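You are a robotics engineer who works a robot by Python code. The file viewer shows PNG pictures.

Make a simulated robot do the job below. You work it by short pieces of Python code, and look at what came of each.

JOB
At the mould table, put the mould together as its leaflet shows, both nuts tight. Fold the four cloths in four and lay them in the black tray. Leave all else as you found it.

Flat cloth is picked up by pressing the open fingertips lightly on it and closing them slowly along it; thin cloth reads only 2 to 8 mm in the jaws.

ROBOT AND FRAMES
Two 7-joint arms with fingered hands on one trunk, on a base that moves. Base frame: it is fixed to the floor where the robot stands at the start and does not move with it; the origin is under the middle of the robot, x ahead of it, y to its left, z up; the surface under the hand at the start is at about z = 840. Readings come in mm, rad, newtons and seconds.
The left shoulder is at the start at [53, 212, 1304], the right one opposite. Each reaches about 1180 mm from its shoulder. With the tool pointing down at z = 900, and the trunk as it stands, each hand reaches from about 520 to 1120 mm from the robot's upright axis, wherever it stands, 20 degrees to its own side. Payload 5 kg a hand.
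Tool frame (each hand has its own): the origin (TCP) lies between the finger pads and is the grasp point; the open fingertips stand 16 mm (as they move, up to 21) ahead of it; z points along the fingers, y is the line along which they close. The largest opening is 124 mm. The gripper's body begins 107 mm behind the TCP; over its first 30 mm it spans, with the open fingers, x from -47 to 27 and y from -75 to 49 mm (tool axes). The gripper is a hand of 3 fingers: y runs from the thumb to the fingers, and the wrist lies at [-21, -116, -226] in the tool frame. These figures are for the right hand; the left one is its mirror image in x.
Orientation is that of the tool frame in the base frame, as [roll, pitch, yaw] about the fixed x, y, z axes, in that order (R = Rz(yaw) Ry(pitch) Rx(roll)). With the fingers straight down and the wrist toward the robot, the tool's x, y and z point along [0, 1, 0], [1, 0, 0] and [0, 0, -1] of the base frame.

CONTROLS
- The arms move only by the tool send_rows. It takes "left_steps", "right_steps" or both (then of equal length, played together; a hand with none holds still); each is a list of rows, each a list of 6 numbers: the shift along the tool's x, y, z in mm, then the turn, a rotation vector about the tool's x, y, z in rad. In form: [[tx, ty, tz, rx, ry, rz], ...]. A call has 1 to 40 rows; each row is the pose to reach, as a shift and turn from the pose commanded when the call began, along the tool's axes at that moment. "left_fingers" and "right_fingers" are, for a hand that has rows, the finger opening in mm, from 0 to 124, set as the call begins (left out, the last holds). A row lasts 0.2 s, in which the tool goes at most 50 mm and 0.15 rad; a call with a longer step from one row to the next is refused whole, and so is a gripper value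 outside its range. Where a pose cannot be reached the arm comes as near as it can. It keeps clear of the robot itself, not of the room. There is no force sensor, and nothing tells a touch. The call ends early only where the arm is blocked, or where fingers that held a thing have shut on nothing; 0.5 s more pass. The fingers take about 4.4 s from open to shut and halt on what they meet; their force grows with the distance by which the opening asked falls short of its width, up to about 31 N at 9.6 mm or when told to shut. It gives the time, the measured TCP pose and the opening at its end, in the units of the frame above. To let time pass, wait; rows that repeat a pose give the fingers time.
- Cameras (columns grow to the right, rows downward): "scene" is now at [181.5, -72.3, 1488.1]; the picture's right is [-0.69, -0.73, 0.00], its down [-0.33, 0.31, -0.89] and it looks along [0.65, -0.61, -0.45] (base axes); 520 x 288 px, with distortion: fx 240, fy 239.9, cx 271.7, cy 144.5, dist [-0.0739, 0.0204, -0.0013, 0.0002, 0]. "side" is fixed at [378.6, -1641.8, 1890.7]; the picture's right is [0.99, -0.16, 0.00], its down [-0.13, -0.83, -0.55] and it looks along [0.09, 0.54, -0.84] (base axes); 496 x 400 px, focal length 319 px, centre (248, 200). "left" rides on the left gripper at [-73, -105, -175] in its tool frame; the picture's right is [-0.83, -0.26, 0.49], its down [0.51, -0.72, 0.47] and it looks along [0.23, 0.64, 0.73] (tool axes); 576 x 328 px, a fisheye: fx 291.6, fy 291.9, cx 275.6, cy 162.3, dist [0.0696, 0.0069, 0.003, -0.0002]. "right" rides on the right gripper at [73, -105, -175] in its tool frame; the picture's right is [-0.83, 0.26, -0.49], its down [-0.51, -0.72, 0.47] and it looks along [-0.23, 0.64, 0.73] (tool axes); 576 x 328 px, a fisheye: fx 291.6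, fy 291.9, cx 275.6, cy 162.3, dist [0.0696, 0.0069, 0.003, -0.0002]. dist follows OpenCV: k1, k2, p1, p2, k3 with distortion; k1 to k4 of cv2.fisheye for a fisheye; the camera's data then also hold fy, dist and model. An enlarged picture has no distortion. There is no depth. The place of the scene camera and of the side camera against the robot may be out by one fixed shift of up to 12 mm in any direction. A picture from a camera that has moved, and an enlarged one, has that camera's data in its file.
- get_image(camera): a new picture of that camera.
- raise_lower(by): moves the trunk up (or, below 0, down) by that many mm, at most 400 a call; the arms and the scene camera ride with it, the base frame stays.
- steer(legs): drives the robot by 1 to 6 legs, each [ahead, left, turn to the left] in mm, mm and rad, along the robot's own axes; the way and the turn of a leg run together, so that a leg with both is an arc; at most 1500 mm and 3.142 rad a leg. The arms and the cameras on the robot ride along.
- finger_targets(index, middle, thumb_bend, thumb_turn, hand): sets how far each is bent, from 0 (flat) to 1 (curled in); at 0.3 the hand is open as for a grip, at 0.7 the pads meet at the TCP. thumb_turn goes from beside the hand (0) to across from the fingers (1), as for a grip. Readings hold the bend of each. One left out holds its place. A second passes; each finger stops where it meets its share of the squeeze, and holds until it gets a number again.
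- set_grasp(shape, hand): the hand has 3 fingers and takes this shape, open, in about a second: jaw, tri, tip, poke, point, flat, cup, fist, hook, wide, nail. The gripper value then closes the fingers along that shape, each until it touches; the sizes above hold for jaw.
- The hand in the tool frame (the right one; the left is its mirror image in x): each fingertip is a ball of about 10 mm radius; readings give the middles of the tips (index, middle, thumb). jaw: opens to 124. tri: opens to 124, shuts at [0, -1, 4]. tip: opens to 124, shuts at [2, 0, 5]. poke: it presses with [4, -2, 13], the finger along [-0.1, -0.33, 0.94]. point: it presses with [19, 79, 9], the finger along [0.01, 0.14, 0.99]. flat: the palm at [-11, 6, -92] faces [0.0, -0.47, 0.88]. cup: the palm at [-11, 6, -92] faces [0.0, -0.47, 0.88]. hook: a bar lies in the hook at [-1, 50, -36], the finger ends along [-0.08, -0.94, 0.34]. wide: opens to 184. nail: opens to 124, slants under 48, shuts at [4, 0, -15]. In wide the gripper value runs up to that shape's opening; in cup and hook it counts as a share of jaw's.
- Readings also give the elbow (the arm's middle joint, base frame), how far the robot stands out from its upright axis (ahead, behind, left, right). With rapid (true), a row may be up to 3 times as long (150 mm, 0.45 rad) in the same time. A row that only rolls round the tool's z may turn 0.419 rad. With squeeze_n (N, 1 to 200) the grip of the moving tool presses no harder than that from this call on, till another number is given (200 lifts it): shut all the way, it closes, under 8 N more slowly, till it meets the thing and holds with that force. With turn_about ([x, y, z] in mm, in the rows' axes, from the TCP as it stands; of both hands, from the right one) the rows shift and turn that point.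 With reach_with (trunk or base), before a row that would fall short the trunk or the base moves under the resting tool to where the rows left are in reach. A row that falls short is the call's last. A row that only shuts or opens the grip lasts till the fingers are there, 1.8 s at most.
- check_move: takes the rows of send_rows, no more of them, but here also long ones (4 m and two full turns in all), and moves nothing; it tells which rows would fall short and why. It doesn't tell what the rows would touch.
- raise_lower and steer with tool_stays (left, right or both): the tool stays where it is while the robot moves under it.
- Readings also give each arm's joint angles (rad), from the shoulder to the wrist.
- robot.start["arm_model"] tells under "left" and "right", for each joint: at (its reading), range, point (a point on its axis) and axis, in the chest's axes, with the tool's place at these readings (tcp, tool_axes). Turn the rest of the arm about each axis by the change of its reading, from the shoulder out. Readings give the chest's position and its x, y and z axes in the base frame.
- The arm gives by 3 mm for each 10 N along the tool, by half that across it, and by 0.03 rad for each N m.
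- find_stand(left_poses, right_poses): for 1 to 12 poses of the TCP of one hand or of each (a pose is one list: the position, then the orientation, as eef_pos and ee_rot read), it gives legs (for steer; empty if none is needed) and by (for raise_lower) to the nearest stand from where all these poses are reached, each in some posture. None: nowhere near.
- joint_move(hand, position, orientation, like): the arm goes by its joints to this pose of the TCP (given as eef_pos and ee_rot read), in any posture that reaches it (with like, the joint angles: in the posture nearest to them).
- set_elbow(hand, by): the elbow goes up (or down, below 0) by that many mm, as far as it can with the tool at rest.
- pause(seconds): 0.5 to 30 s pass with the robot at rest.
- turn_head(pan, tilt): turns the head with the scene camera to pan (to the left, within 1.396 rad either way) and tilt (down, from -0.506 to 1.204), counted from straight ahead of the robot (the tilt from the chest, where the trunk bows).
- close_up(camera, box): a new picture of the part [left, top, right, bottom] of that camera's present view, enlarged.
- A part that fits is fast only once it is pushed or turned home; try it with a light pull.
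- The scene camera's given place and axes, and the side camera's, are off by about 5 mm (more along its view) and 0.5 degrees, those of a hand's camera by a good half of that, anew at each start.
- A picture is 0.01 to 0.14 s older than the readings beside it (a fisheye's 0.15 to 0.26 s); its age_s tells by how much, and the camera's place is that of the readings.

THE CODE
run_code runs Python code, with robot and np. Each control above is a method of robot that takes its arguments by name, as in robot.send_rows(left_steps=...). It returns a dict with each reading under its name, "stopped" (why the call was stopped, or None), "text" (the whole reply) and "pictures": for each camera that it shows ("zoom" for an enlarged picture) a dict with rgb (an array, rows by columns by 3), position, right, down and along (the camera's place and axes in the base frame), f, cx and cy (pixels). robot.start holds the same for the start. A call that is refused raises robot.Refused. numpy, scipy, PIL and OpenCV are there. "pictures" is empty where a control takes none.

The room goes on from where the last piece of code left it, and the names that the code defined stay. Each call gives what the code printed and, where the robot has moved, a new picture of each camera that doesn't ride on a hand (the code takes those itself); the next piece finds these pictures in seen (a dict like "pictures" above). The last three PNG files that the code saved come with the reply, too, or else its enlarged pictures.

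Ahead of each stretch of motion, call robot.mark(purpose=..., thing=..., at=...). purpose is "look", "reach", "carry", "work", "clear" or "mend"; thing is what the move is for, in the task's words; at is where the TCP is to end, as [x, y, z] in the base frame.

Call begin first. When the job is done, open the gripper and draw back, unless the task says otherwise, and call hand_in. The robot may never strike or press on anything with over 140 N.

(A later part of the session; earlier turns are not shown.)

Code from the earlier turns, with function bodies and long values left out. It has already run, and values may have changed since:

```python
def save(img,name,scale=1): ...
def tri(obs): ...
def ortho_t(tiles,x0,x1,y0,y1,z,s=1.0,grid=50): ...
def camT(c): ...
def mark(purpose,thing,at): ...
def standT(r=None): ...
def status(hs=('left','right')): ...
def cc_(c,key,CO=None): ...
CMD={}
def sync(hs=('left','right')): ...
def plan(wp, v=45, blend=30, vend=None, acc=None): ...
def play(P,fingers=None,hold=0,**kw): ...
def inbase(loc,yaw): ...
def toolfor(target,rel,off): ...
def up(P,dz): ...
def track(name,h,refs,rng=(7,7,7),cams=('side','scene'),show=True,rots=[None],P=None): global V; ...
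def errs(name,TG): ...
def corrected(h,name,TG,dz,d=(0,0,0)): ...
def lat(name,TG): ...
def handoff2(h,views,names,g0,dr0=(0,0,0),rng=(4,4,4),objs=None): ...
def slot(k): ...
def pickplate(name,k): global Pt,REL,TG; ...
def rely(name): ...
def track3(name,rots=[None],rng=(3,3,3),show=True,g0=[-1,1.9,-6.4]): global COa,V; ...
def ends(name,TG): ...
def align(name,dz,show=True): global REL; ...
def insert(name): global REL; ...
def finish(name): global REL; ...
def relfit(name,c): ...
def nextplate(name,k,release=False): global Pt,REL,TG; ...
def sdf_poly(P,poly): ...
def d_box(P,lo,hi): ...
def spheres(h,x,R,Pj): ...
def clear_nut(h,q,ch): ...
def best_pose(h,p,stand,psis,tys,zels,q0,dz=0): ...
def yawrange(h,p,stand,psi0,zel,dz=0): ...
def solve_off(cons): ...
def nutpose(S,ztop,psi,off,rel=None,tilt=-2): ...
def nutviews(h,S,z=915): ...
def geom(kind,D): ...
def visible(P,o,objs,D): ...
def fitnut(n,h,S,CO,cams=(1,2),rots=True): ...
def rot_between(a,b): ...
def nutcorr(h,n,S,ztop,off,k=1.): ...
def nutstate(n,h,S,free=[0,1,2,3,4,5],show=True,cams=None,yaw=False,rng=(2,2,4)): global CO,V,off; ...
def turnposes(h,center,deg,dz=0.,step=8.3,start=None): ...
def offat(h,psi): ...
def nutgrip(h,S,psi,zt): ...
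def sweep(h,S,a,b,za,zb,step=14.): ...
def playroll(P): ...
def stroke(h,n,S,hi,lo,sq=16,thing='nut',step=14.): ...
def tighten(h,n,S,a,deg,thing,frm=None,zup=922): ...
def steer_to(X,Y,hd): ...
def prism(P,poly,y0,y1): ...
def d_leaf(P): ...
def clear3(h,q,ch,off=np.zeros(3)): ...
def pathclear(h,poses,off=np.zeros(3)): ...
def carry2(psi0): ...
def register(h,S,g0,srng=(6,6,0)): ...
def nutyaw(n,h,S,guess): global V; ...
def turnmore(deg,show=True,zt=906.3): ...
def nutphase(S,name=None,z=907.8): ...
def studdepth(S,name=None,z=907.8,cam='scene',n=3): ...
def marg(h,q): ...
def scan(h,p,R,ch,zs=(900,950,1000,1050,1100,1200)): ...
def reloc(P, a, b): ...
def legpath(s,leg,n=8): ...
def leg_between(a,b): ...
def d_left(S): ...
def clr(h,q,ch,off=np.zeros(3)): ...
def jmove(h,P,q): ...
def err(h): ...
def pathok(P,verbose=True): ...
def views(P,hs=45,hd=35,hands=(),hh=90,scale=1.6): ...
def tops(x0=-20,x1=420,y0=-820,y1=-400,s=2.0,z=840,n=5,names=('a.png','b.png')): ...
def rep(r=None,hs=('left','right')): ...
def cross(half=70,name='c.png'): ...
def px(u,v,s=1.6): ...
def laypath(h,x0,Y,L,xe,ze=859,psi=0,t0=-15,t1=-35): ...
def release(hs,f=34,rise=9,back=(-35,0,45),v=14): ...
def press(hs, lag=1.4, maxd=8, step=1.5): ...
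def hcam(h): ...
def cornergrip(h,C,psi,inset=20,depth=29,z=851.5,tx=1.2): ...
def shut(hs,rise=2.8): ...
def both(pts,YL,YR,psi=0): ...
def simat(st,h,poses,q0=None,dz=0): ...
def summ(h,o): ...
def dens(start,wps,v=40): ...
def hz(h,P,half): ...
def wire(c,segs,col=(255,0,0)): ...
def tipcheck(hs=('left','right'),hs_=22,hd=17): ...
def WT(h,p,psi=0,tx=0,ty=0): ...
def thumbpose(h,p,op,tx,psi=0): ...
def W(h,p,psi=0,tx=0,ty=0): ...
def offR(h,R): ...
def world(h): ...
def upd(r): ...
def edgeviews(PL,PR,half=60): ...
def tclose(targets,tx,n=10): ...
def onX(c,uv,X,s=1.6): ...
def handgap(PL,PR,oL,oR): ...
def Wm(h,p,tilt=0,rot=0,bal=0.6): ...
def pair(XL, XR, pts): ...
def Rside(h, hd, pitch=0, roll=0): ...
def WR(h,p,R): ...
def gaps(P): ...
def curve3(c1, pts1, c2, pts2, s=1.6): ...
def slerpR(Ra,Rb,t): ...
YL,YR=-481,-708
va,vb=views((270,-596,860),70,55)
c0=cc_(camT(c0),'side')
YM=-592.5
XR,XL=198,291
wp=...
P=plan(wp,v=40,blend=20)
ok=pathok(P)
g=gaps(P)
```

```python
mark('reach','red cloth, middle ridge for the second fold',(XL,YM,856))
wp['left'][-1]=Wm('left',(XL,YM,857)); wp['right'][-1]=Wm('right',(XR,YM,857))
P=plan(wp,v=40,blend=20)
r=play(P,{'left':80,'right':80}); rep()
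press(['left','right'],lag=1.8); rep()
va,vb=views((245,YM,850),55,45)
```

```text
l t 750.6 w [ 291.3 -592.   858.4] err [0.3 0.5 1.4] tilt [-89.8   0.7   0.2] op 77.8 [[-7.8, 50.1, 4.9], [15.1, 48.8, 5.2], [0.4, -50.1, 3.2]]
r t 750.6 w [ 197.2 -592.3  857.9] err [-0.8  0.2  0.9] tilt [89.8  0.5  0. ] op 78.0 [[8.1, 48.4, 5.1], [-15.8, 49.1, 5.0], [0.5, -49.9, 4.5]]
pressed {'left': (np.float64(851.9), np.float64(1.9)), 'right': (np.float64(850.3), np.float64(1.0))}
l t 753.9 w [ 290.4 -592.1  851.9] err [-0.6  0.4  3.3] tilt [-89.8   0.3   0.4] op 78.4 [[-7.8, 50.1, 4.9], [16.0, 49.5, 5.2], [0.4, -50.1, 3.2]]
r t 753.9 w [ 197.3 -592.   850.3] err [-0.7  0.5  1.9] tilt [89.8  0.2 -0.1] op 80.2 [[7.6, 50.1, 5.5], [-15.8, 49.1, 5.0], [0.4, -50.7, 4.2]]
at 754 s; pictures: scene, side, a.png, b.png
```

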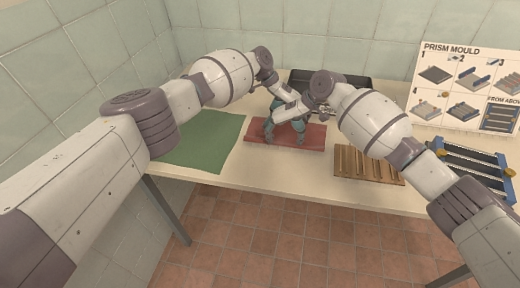

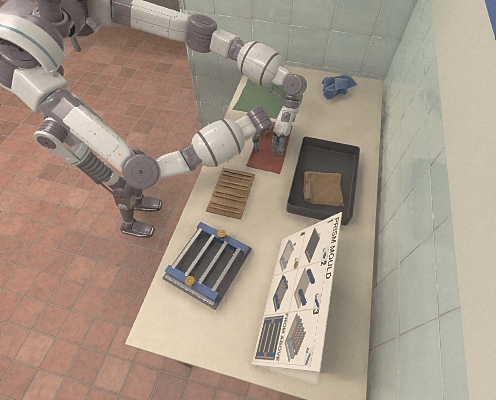

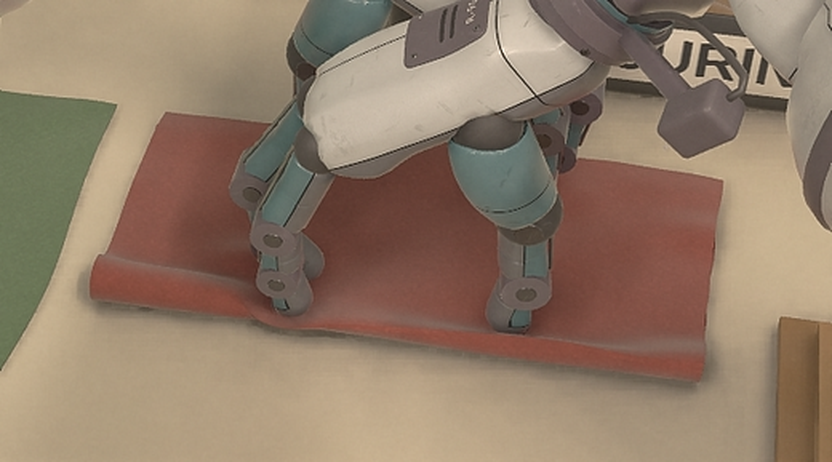

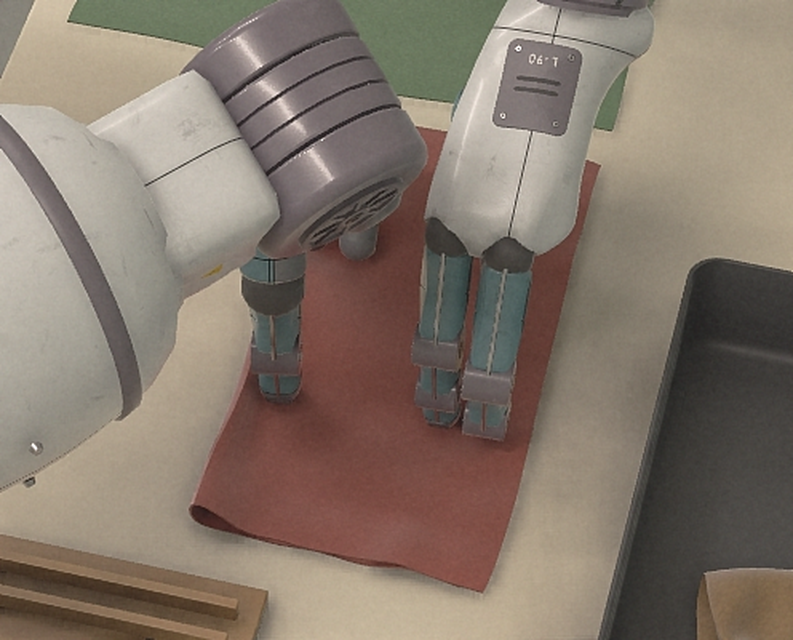

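```python
mark('work','red cloth, raise and pinch the middle ridge',(XL,YM,853))
r=play({'left':[CMD['left']],'right':[up(CMD['right'],-0.8)]},{'left':58,'right':58}); rep()
va,vb=views((245,YM,850),55,45); cross(60)
```

```text
l t 755.4 w [ 290.5 -592.   850.3] err [-0.5  0.5  1.7] tilt [-89.8   0.6   0.2] op 37.0 [[-8.1, 21.3, 3.3], [16.4, 28.2, 2.2], [-0.9, -19.9, 0.5]]
r t 755.4 w [ 197.5 -592.9  849.2] err [-0.5 -0.4  1.6] tilt [89.8  0.3 -0.1] op 37.1 [[8.2, 22.7, 2.5], [-16.4, 27.3, 3.7], [1.0, -20.3, 1.3]]
at 756 s; pictures: scene, side, a.png, b.png, c.png
```

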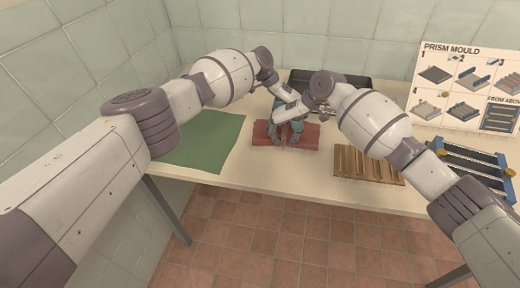

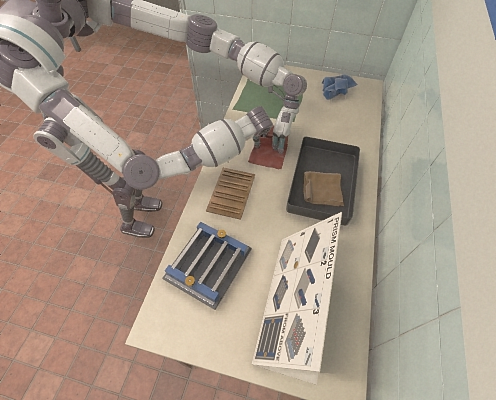

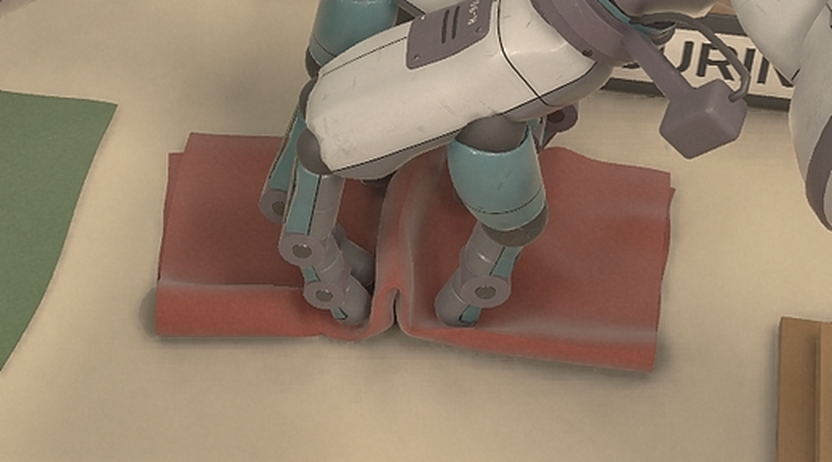

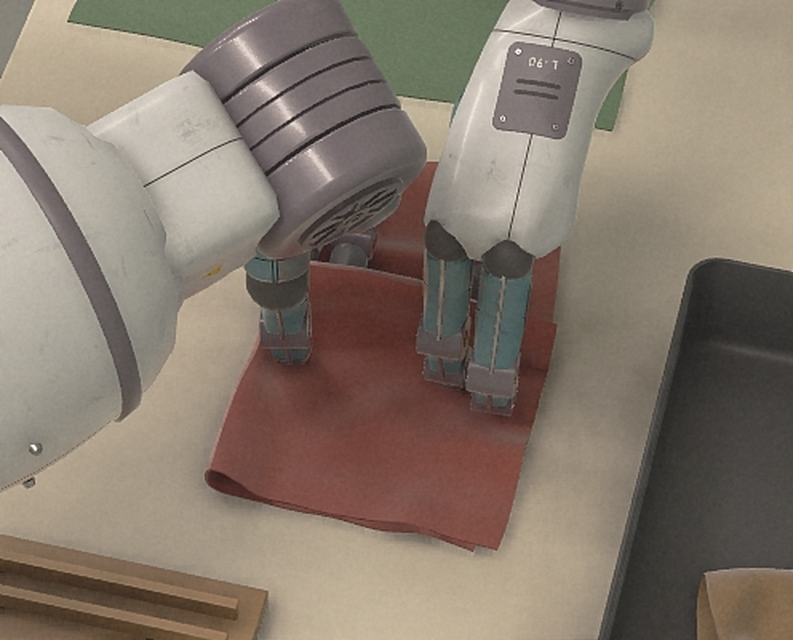

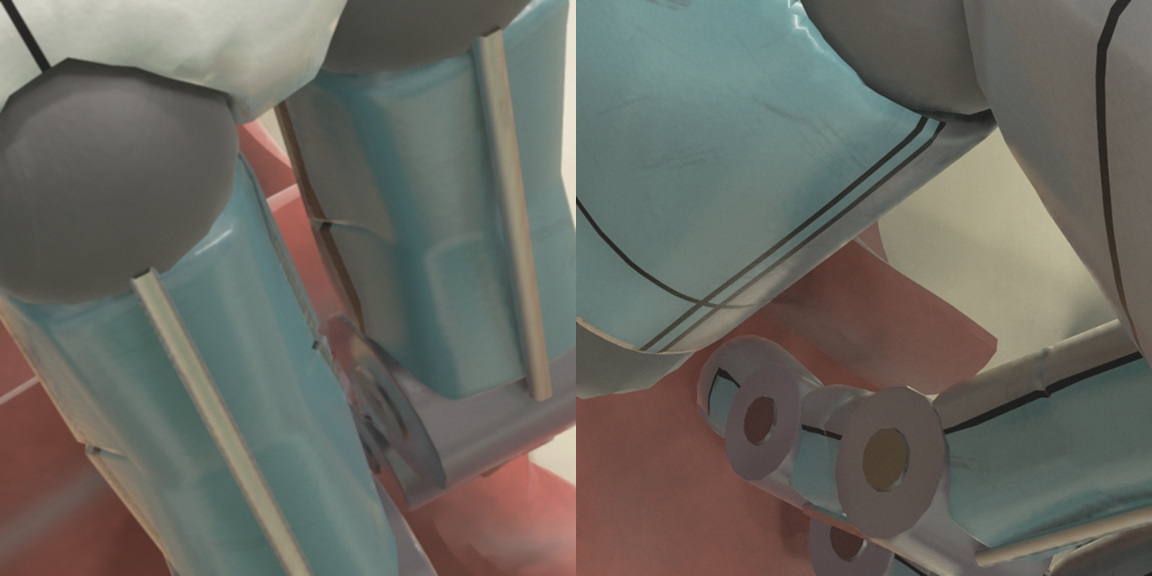

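```python
r=shut(['left','right'],rise=4.0)
va,vb=views((245,YM,860),55,45)
```

```text
l t 760.2 w [ 289.9 -591.7  854.1] err [-1.1  0.8  1.5] tilt [-89.8   0.7   0.2] op 0.0 [[-9.4, 5.9, 5.0], [15.8, 4.8, 5.0], [0.1, -14.3, 3.6]]
r t 760.2 w [ 197.2 -592.4  853.3] err [-0.8  0.1  1.7] tilt [89.8  0.4 -0.1] op 4.6 [[4.6, 11.0, 3.5], [-15.9, 10.1, 3.8], [0.1, -8.4, 2.1]]
at 760 s; pictures: scene, side, a.png, b.png
```

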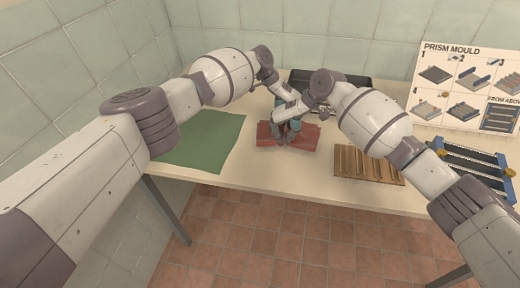

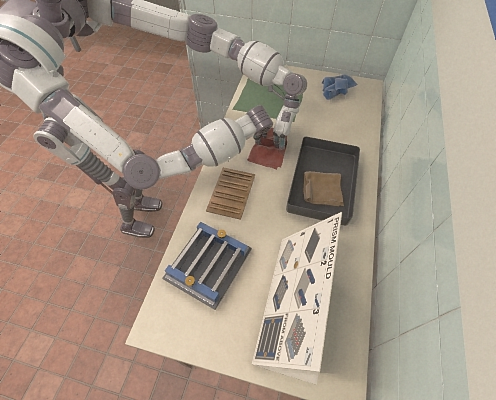

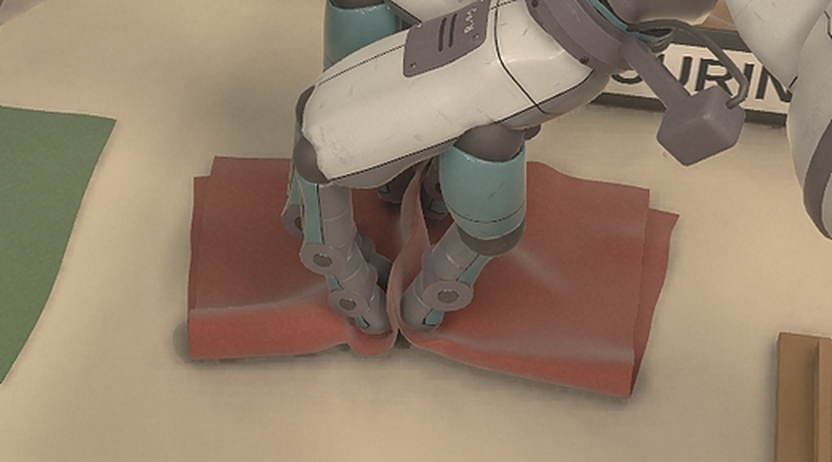

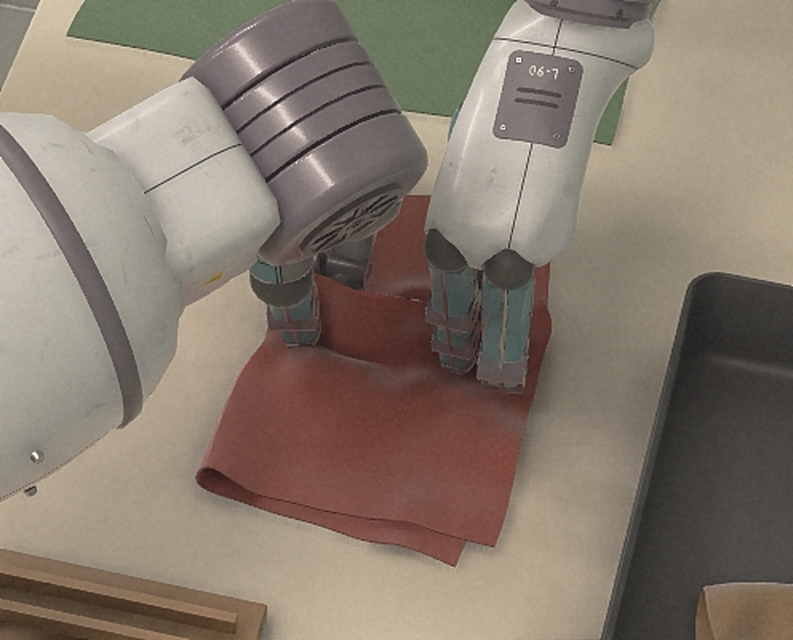

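```python
mark('work','red cloth, second fold: lift by the ridge',(XL,YM,1050))
P=plan(pair(XL,XR,[(YM,935,0)]),v=22); 
r=play(P); rep()
va,vb=views((245,YM,890),55,45)
```

```text
l t 761.9 w [ 290.1 -591.3  934.7] err [-0.9  1.2 -0.3] tilt [-89.8   0.2   0.2] op 0.0 [[-9.4, 5.9, 5.0], [15.8, 4.8, 5.0], [0.4, -13.5, 4.5]]
r t 761.9 w [ 197.6 -592.7  935.3] err [-0.4 -0.2  0.3] tilt [89.8 -0.1 -0.1] op 4.2 [[4.6, 11.0, 3.5], [-15.9, 10.1, 3.8], [0.1, -8.4, 2.1]]
at 763 s; pictures: scene, side, a.png, b.png
```

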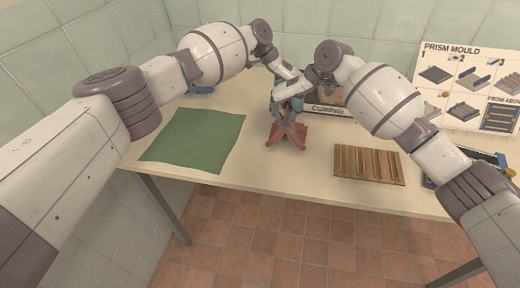

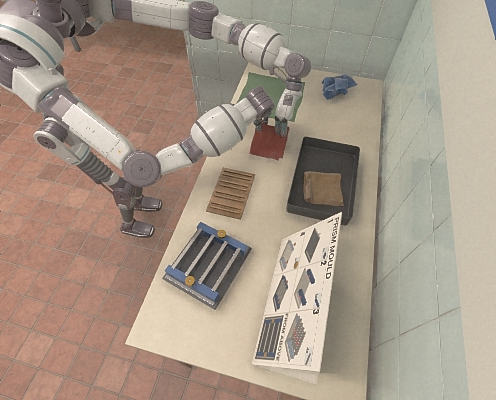

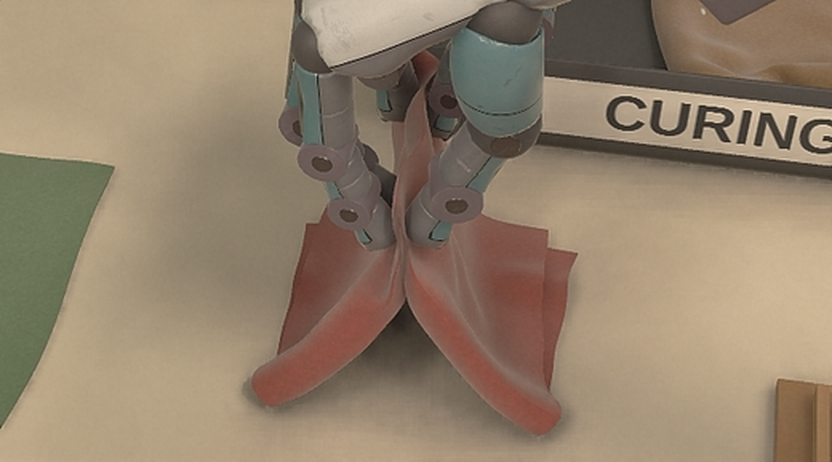

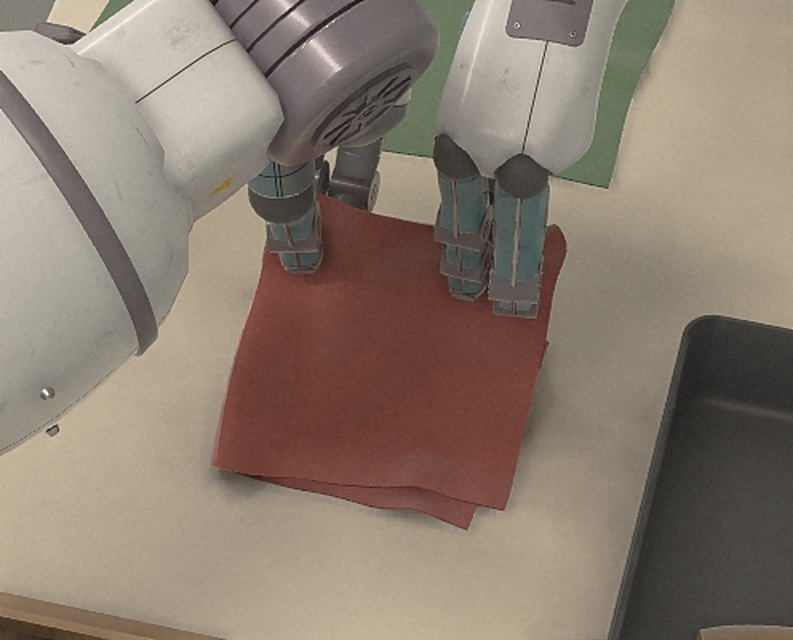

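```python
mark('carry','red cloth to the black tray',(541,-625,1045))
P=plan(pair(XL-3,XR-3,[(YM+40,1048,0)]),v=30); ok=pathok(P)
r=play(P); rep()
s0=standT()
for STx in [(-350,-760,0),(-350,-700,3),(-345,-690,5)]:
    print(STx)
    a={h:reloc(CMD[h],s0,STx) for h in CMD}; print({h:a[h][0].round() for h in a})
    wp=pair(541,448,[(-625,1035,0),(-605,966,3),(-622,944,8),(-648,924,14),(-672,902,20),(-688,878,27),(-740,930,27)])
    for h in a: summ(h,simat(STx,h,dens(a[h],wp[h])))
```

```text
left 6 rows {'leaf': 392, 'back': 363, 'left': 320, 'table': 120} err 0.0 marg 0.62 elb [-112. -304. 1263.] q [ 1.83  0.3  -1.38  0.85  1.99 -1.39 -1.22]
right 6 rows {'leaf': 371, 'back': 456, 'left': 559, 'table': 120} err 0.0 marg 0.56 elb [ -63. -983. 1120.] q [ 1.47  0.37 -0.85  1.41  1.4  -1.45 -0.61]
l t 766.1 w [ 286.9 -552.7 1047.7] err [-1.1 -0.2 -0.3] tilt [-89.8   0.1   0.2] op 0.0 [[-9.4, 5.9, 5.0], [15.8, 4.8, 5.0], [0.4, -13.5, 4.5]]
r t 766.1 w [ 194.4 -552.  1048. ] err [-0.6  0.5  0. ] tilt [89.8  0.  -0.1] op 4.1 [[4.6, 11.0, 3.5], [-15.9, 10.1, 3.8], [0.1, -8.4, 2.1]]
(-350, -760, 0)
{'left': array([ 534., -746., 1056.]), 'right': array([ 440., -739., 1052.])}
  left err 0.0 marg 0.53 joint 2 row 11 / 12 {'leaf': 190, 'back': 105, 'left': 377, 'table': 44} elb [ 183. -521. 1252.] q [ 1.83  0.13 -1.65  0.74  1.72 -1.34 -0.99]
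  right err 0.0 marg 0.56 joint 6 row 0 / 12 {'leaf': 29, 'back': 206, 'left': 620, 'table': 42} elb [   62. -1118.  1017.] q [ 1.19  0.35 -0.65  1.23  1.71 -1.29 -1.18]
(-350, -700, 3)
{'left': array([ 532., -640., 1056.]), 'right': array([ 438., -637., 1051.])}
  left err 0.0 marg 0.29 joint 2 row 9 / 10 {'leaf': 190, 'back': 112, 'left': 361, 'table': 43} elb [ 168. -548. 1249.] q [ 1.82 -0.11 -1.66  0.48  1.74 -1.35 -1.06]
  right err 0.0 marg 0.55 joint 6 row 0 / 10 {'leaf': 29, 'back': 206, 'left': 620, 'table': 41} elb [   54. -1098.  1019.] q [ 1.14  0.49 -0.59  1.26  1.78 -1.32 -1.21]
(-345, -690, 5)
{'left': array([ 534., -599., 1056.]), 'right': array([ 441., -600., 1051.])}
  left err 0.0 marg 0.21 joint 2 row 9 / 10 {'leaf': 190, 'back': 113, 'left': 351, 'table': 43} elb [ 161. -562. 1248.] q [ 1.82 -0.2  -1.66  0.39  1.75 -1.36 -1.09]
  right err 0.0 marg 0.55 joint 6 row 0 / 10 {'leaf': 29, 'back': 206, 'left': 613, 'table': 42} elb [   56. -1102.  1018.] q [ 1.11  0.55 -0.56  1.31  1.8  -1.31 -1.2 ]
at 766 s; pictures: scene, side
```

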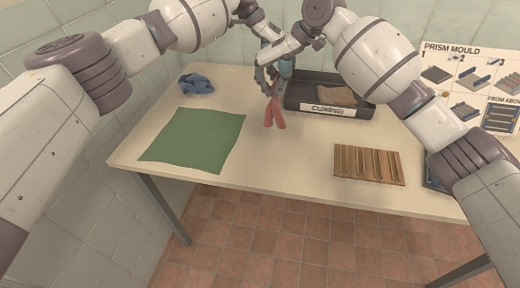

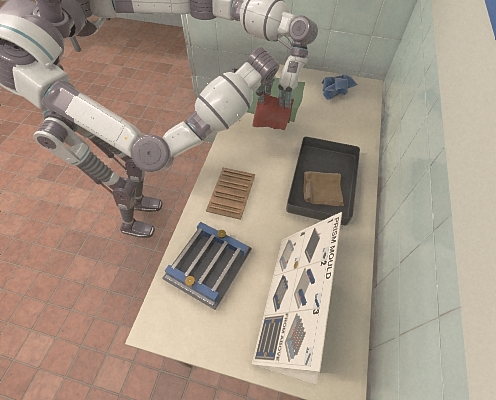

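```python
STF2=(-350,-705,2.5)
r=upd(robot.steer(legs=[steer_to(*STF2)])); sync(); print(r['stopped']); status(); rep()
va,vb=views((490,-650,960),60,50)
wp=pair(541,448,[(-612,1010,0),(-605,968,3),(-622,945,8),(-648,924,14)])
P=plan(wp,v=28,blend=20); print(pathok(P))
```

```text
None
t 770.5 stand [-347.47 -709.4     2.17] chest [-309.86 -704.1  1310.4 ]
left [ 533.07 -655.53 1056.5 ] [-95.73   0.09   0.23] open 0.0 jaw q [ 1.84  0.31 -1.4   0.86  2.   -1.38 -1.22] elb [ 162. -362. 1265.]
right [ 440.1  -652.35 1052.1 ] [83.89 -0.03 -0.11] open 4.1 jaw q [ 1.47  0.37 -0.85  1.42  1.39 -1.45 -0.6 ] elb [  141. -1047.  1119.]
l t 770.5 w [ 533.1 -653.5 1048.8] err [0. 0. 0.] tilt [-95.7   0.1   0.2] op 0.0 [[-9.4, 5.9, 5.0], [15.8, 4.8, 5.0], [-1.1, -12.8, 3.8]]
r t 770.5 w [ 440.6 -644.4 1048.6] err [0. 0. 0.] tilt [83.9 -0.  -0.1] op 4.1 [[4.6, 11.0, 3.5], [-15.9, 10.1, 3.8], [0.1, -8.4, 2.1]]
left 8 rows {'leaf': 300, 'back': 110, 'left': 354, 'table': 91} err 0.0 marg 0.63 elb [ 166. -401. 1232.] q [ 1.78  0.23 -1.55  0.79  1.83 -1.27 -1.12]
right 8 rows {'leaf': 140, 'back': 206, 'left': 617, 'table': 87} err 0.0 marg 0.56 elb [   95. -1048.  1040.] q [ 1.26  0.37 -0.76  1.29  1.54 -1.28 -0.99]
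True
at 771 s; pictures: scene, side, a.png, b.png
```

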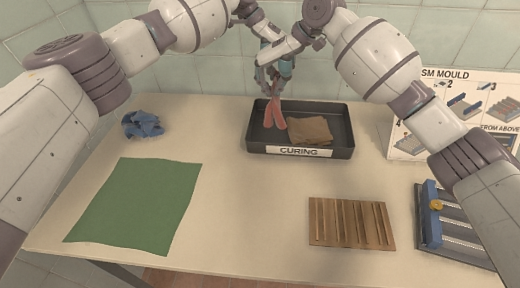

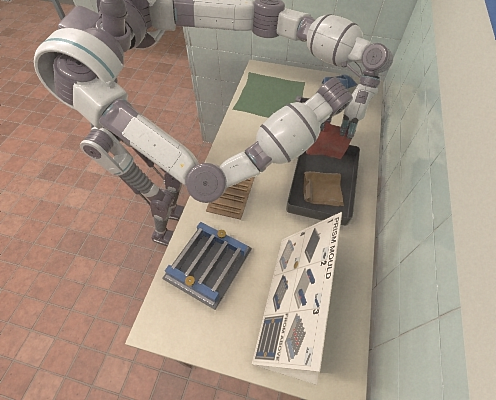

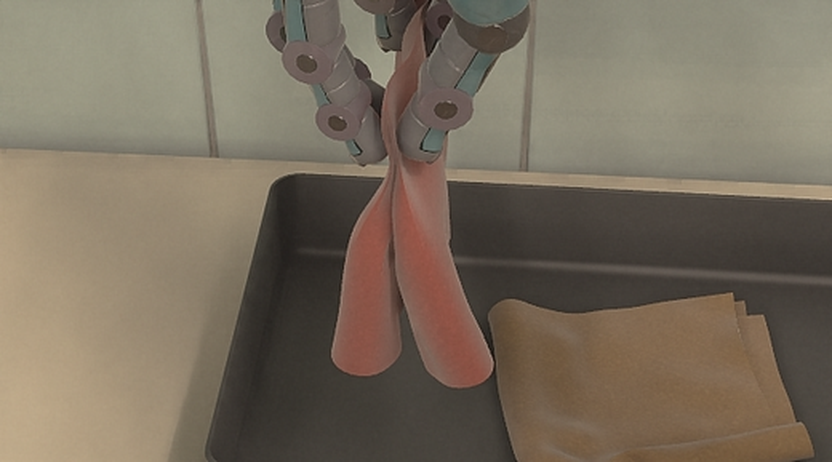

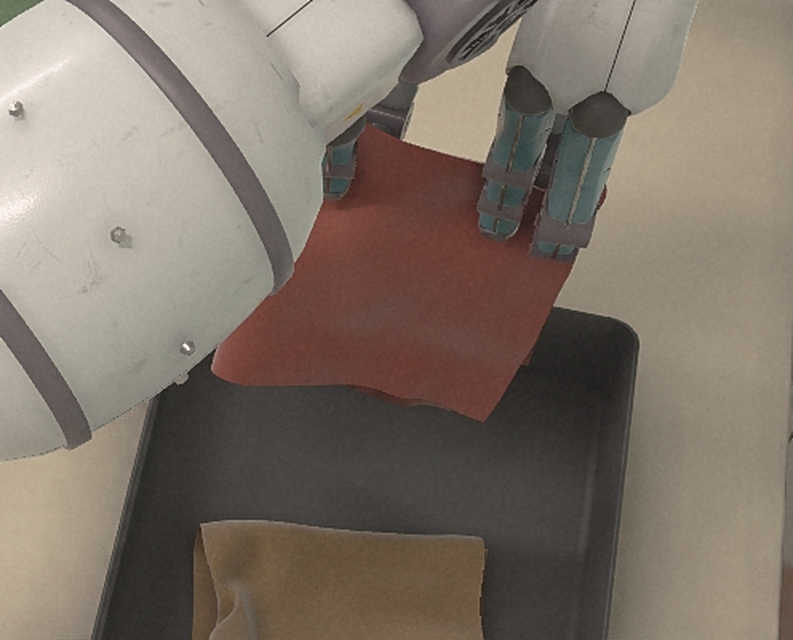

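```python
wp=pair(541,448,[(-628,1010,9),(-622,970,16),(-638,946,19),(-660,922,22)])
P=plan(wp,v=24,blend=15); ok=pathok(P)
if ok:
    mark('carry','red cloth into the black tray',(541,-660,922))
    r=play(P); rep()
    va,vb=views((490,-630,880),55,45)
```

```text
left 9 rows {'leaf': 276, 'back': 111, 'left': 377, 'table': 81} err 0.0 marg 0.55 elb [ 173. -436. 1243.] q [ 1.81  0.15 -1.62  0.75  1.76 -1.3  -1.05]
right 9 rows {'leaf': 115, 'back': 206, 'left': 643, 'table': 78} err 0.0 marg 0.57 elb [   78. -1056.  1020.] q [ 1.2   0.38 -0.68  1.27  1.64 -1.26 -1.09]
l t 773.4 w [ 541.1 -660.5  922.1] err [ 0.1 -0.5  0.1] tilt [-89.8  21.8  -0.2] op 0.0 [[-9.4, 5.9, 5.0], [15.8, 4.8, 5.0], [0.0, -14.5, 3.2]]
r t 773.4 w [ 447.8 -659.9  921.9] err [-0.2  0.1 -0.1] tilt [ 90.2 -21.9   0.1] op 4.1 [[4.6, 11.0, 3.5], [-16.1, 9.8, 4.0], [0.1, -8.4, 2.1]]
at 773 s; pictures: scene, side, a.png, b.png
```

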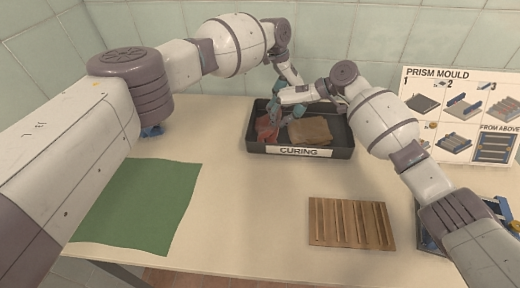

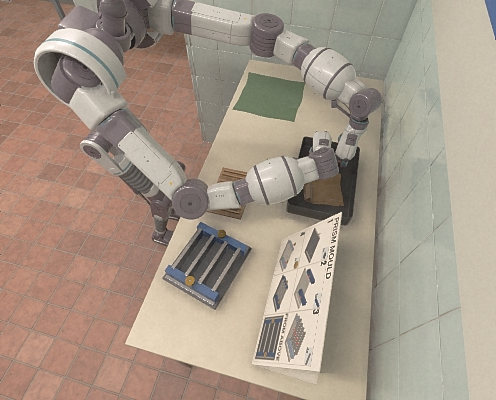

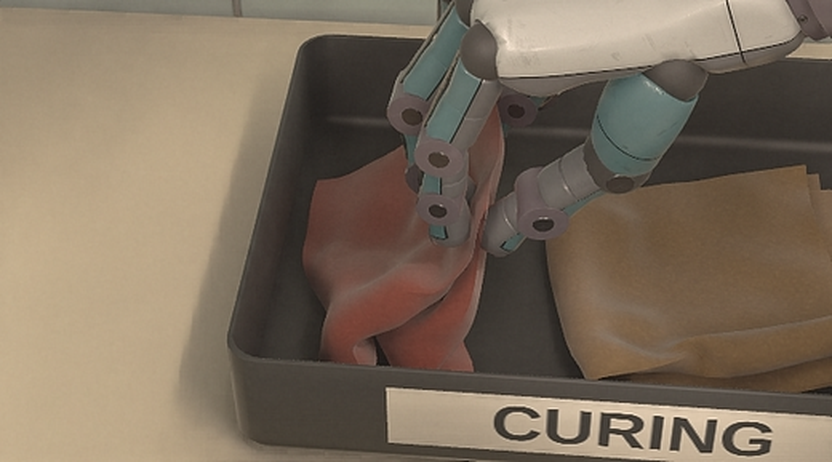

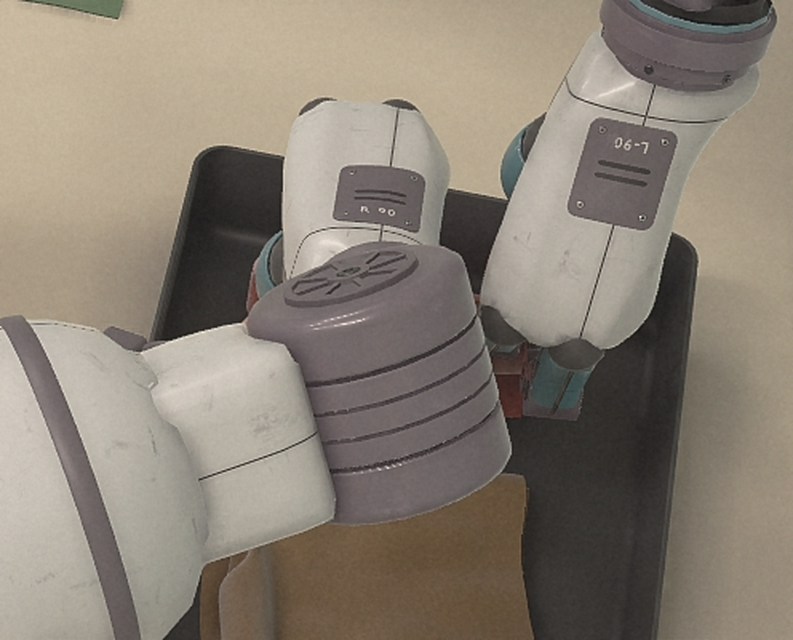

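```python
zl=hz('left',(470,-610,855),130); save(zl['rgb'],'a.png',1.5)
zr=hz('right',(470,-640,850),110); save(zr['rgb'],'b.png',1.5)
```

```text
at 773 s; pictures: a.png, b.png
```

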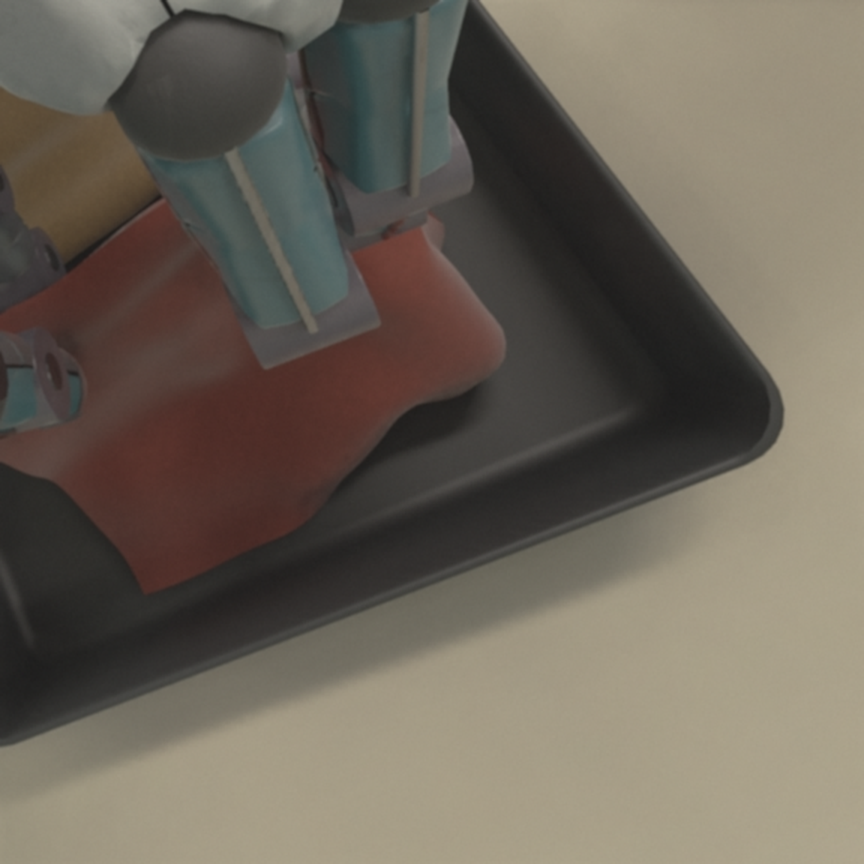

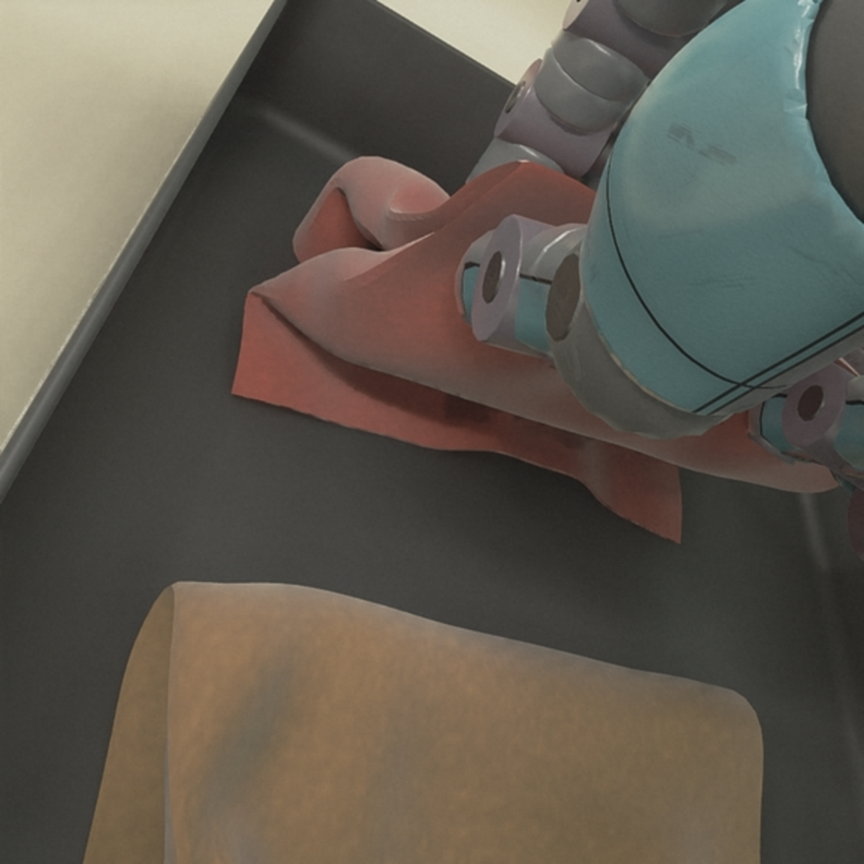

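```python
wp=pair(541,448,[(-655,960,22),(-630,988,22),(-578,976,22)])
P=plan(wp,v=24,blend=15); ok=pathok(P)
if ok:
    mark('mend','red cloth, straighten the curled end',(541,-578,976))
    r=play(P); rep()
    va,vb=views((490,-600,900),55,45)
    zr=hz('right',(470,-590,870),100); save(zr['rgb'],'b.png',1.4)
    zl=hz('left',(470,-580,870),120); save(zl['rgb'],'c.png',1.4)
```

```text
left 7 rows {'leaf': 277, 'back': 113, 'left': 384, 'table': 90} err 0.0 marg 0.56 elb [ 163. -368. 1268.] q [ 1.86  0.3  -1.58  0.86  1.76 -1.37 -1.08]
right 7 rows {'leaf': 118, 'back': 206, 'left': 605, 'table': 89} err 0.0 marg 0.68 elb [  106. -1008.  1037.] q [ 1.27  0.28 -0.71  1.29  1.56 -1.24 -0.96]
l t 775.3 w [ 540.9 -577.9  976.6] err [-0.1  0.1  0.6] tilt [-90.1  22.    0. ] op 0.0 [[-9.4, 5.9, 5.0], [15.8, 4.8, 5.0], [-1.1, -14.3, 3.8]]
r t 775.3 w [ 448.1 -578.   976.8] err [ 0.1 -0.   0.8] tilt [ 90.2 -21.7   0.1] op 4.1 [[4.6, 11.0, 3.5], [-16.1, 9.8, 4.0], [0.1, -8.4, 2.1]]
at 776 s; pictures: scene, side, a.png, b.png, c.png
```

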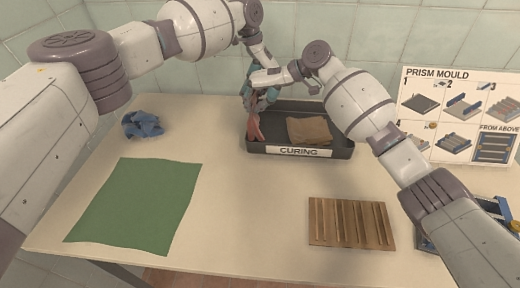

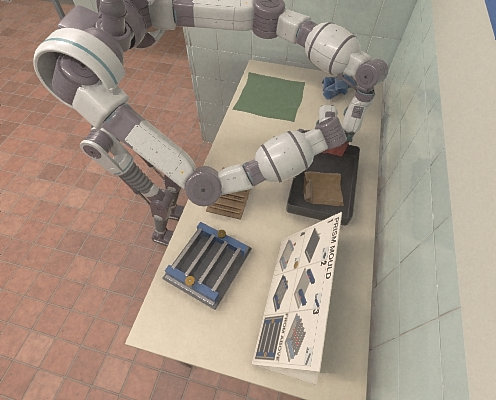

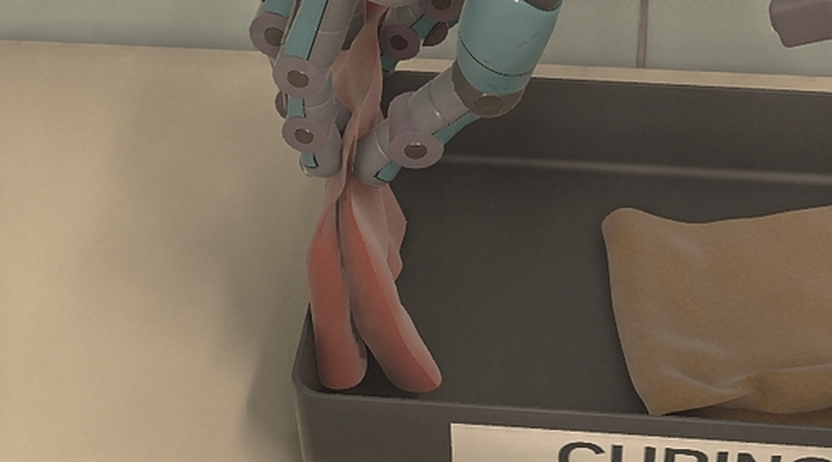

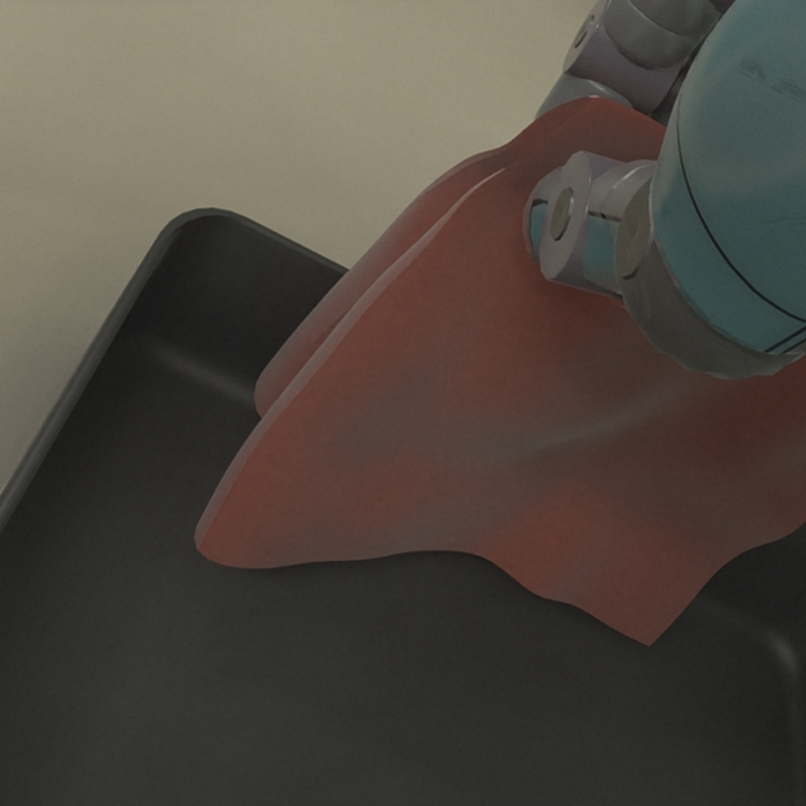

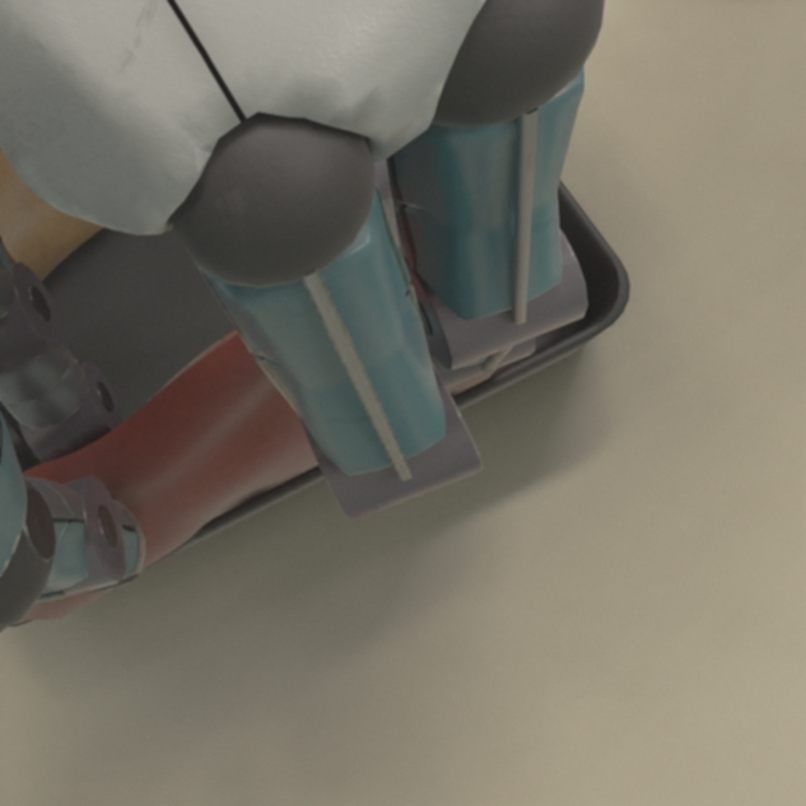

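```python
print(tri([(va,px(437,385)),(zr,px(198,546,1.4))]))
print(tri([(va,px(402,272)),(zr,px(650,645,1.4))]))
print(tri([(va,px(345,390)),(zr,px(257,410,1.4))]))
```

```text
(array([ 420.09, -616.63,  869.67]), array([0.37, 0.37]))
(array([ 565.51, -574.12,  818.13]), array([10.67, 10.67]))
(array([ 424.08, -573.19,  857.86]), array([1.07, 1.07]))
at 776 s; pictures: none, as the robot has not moved
```

```python
wp=pair(541,448,[(-578,1025,14),(-530,1035,10),(-495,1010,10),(-505,978,14),(-590,965,20),(-645,935,24)])
P=plan(wp,v=32,blend=20); ok=pathok(P)
if ok:
    mark('mend','red cloth, draw it in over the tray rim',(541,-645,935))
    r=play(P); rep()
    va,vb=views((490,-600,890),55,45)
    zr=hz('right',(470,-600,870),100); save(zr['rgb'],'b.png',1.4)
    zl=hz('left',(470,-580,870),120); save(zl['rgb'],'c.png',1.4)
```

```text
left 12 rows {'leaf': 287, 'back': 113, 'left': 317, 'table': 92} err 0.0 marg 0.57 elb [ 173. -428. 1251.] q [ 1.83  0.17 -1.62  0.77  1.75 -1.33 -1.04]
right 12 rows {'leaf': 122, 'back': 205, 'left': 519, 'table': 91} err 0.0 marg 0.56 elb [   79. -1047.  1018.] q [ 1.2   0.36 -0.67  1.28  1.64 -1.26 -1.09]
l t 778.4 w [ 540.5 -645.2  934.8] err [-0.5 -0.2 -0.2] tilt [-89.7  24.   -0.2] op 0.0 [[-9.4, 5.9, 5.0], [15.8, 4.8, 5.0], [-1.0, -13.2, 4.2]]
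r t 778.4 w [ 448.4 -644.5  935.8] err [0.4 0.5 0.8] tilt [ 90.1 -24.   -0.2] op 4.1 [[4.6, 11.0, 3.5], [-16.1, 9.8, 4.0], [0.1, -8.4, 2.1]]
at 779 s; pictures: scene, side, a.png, b.png, c.png
```

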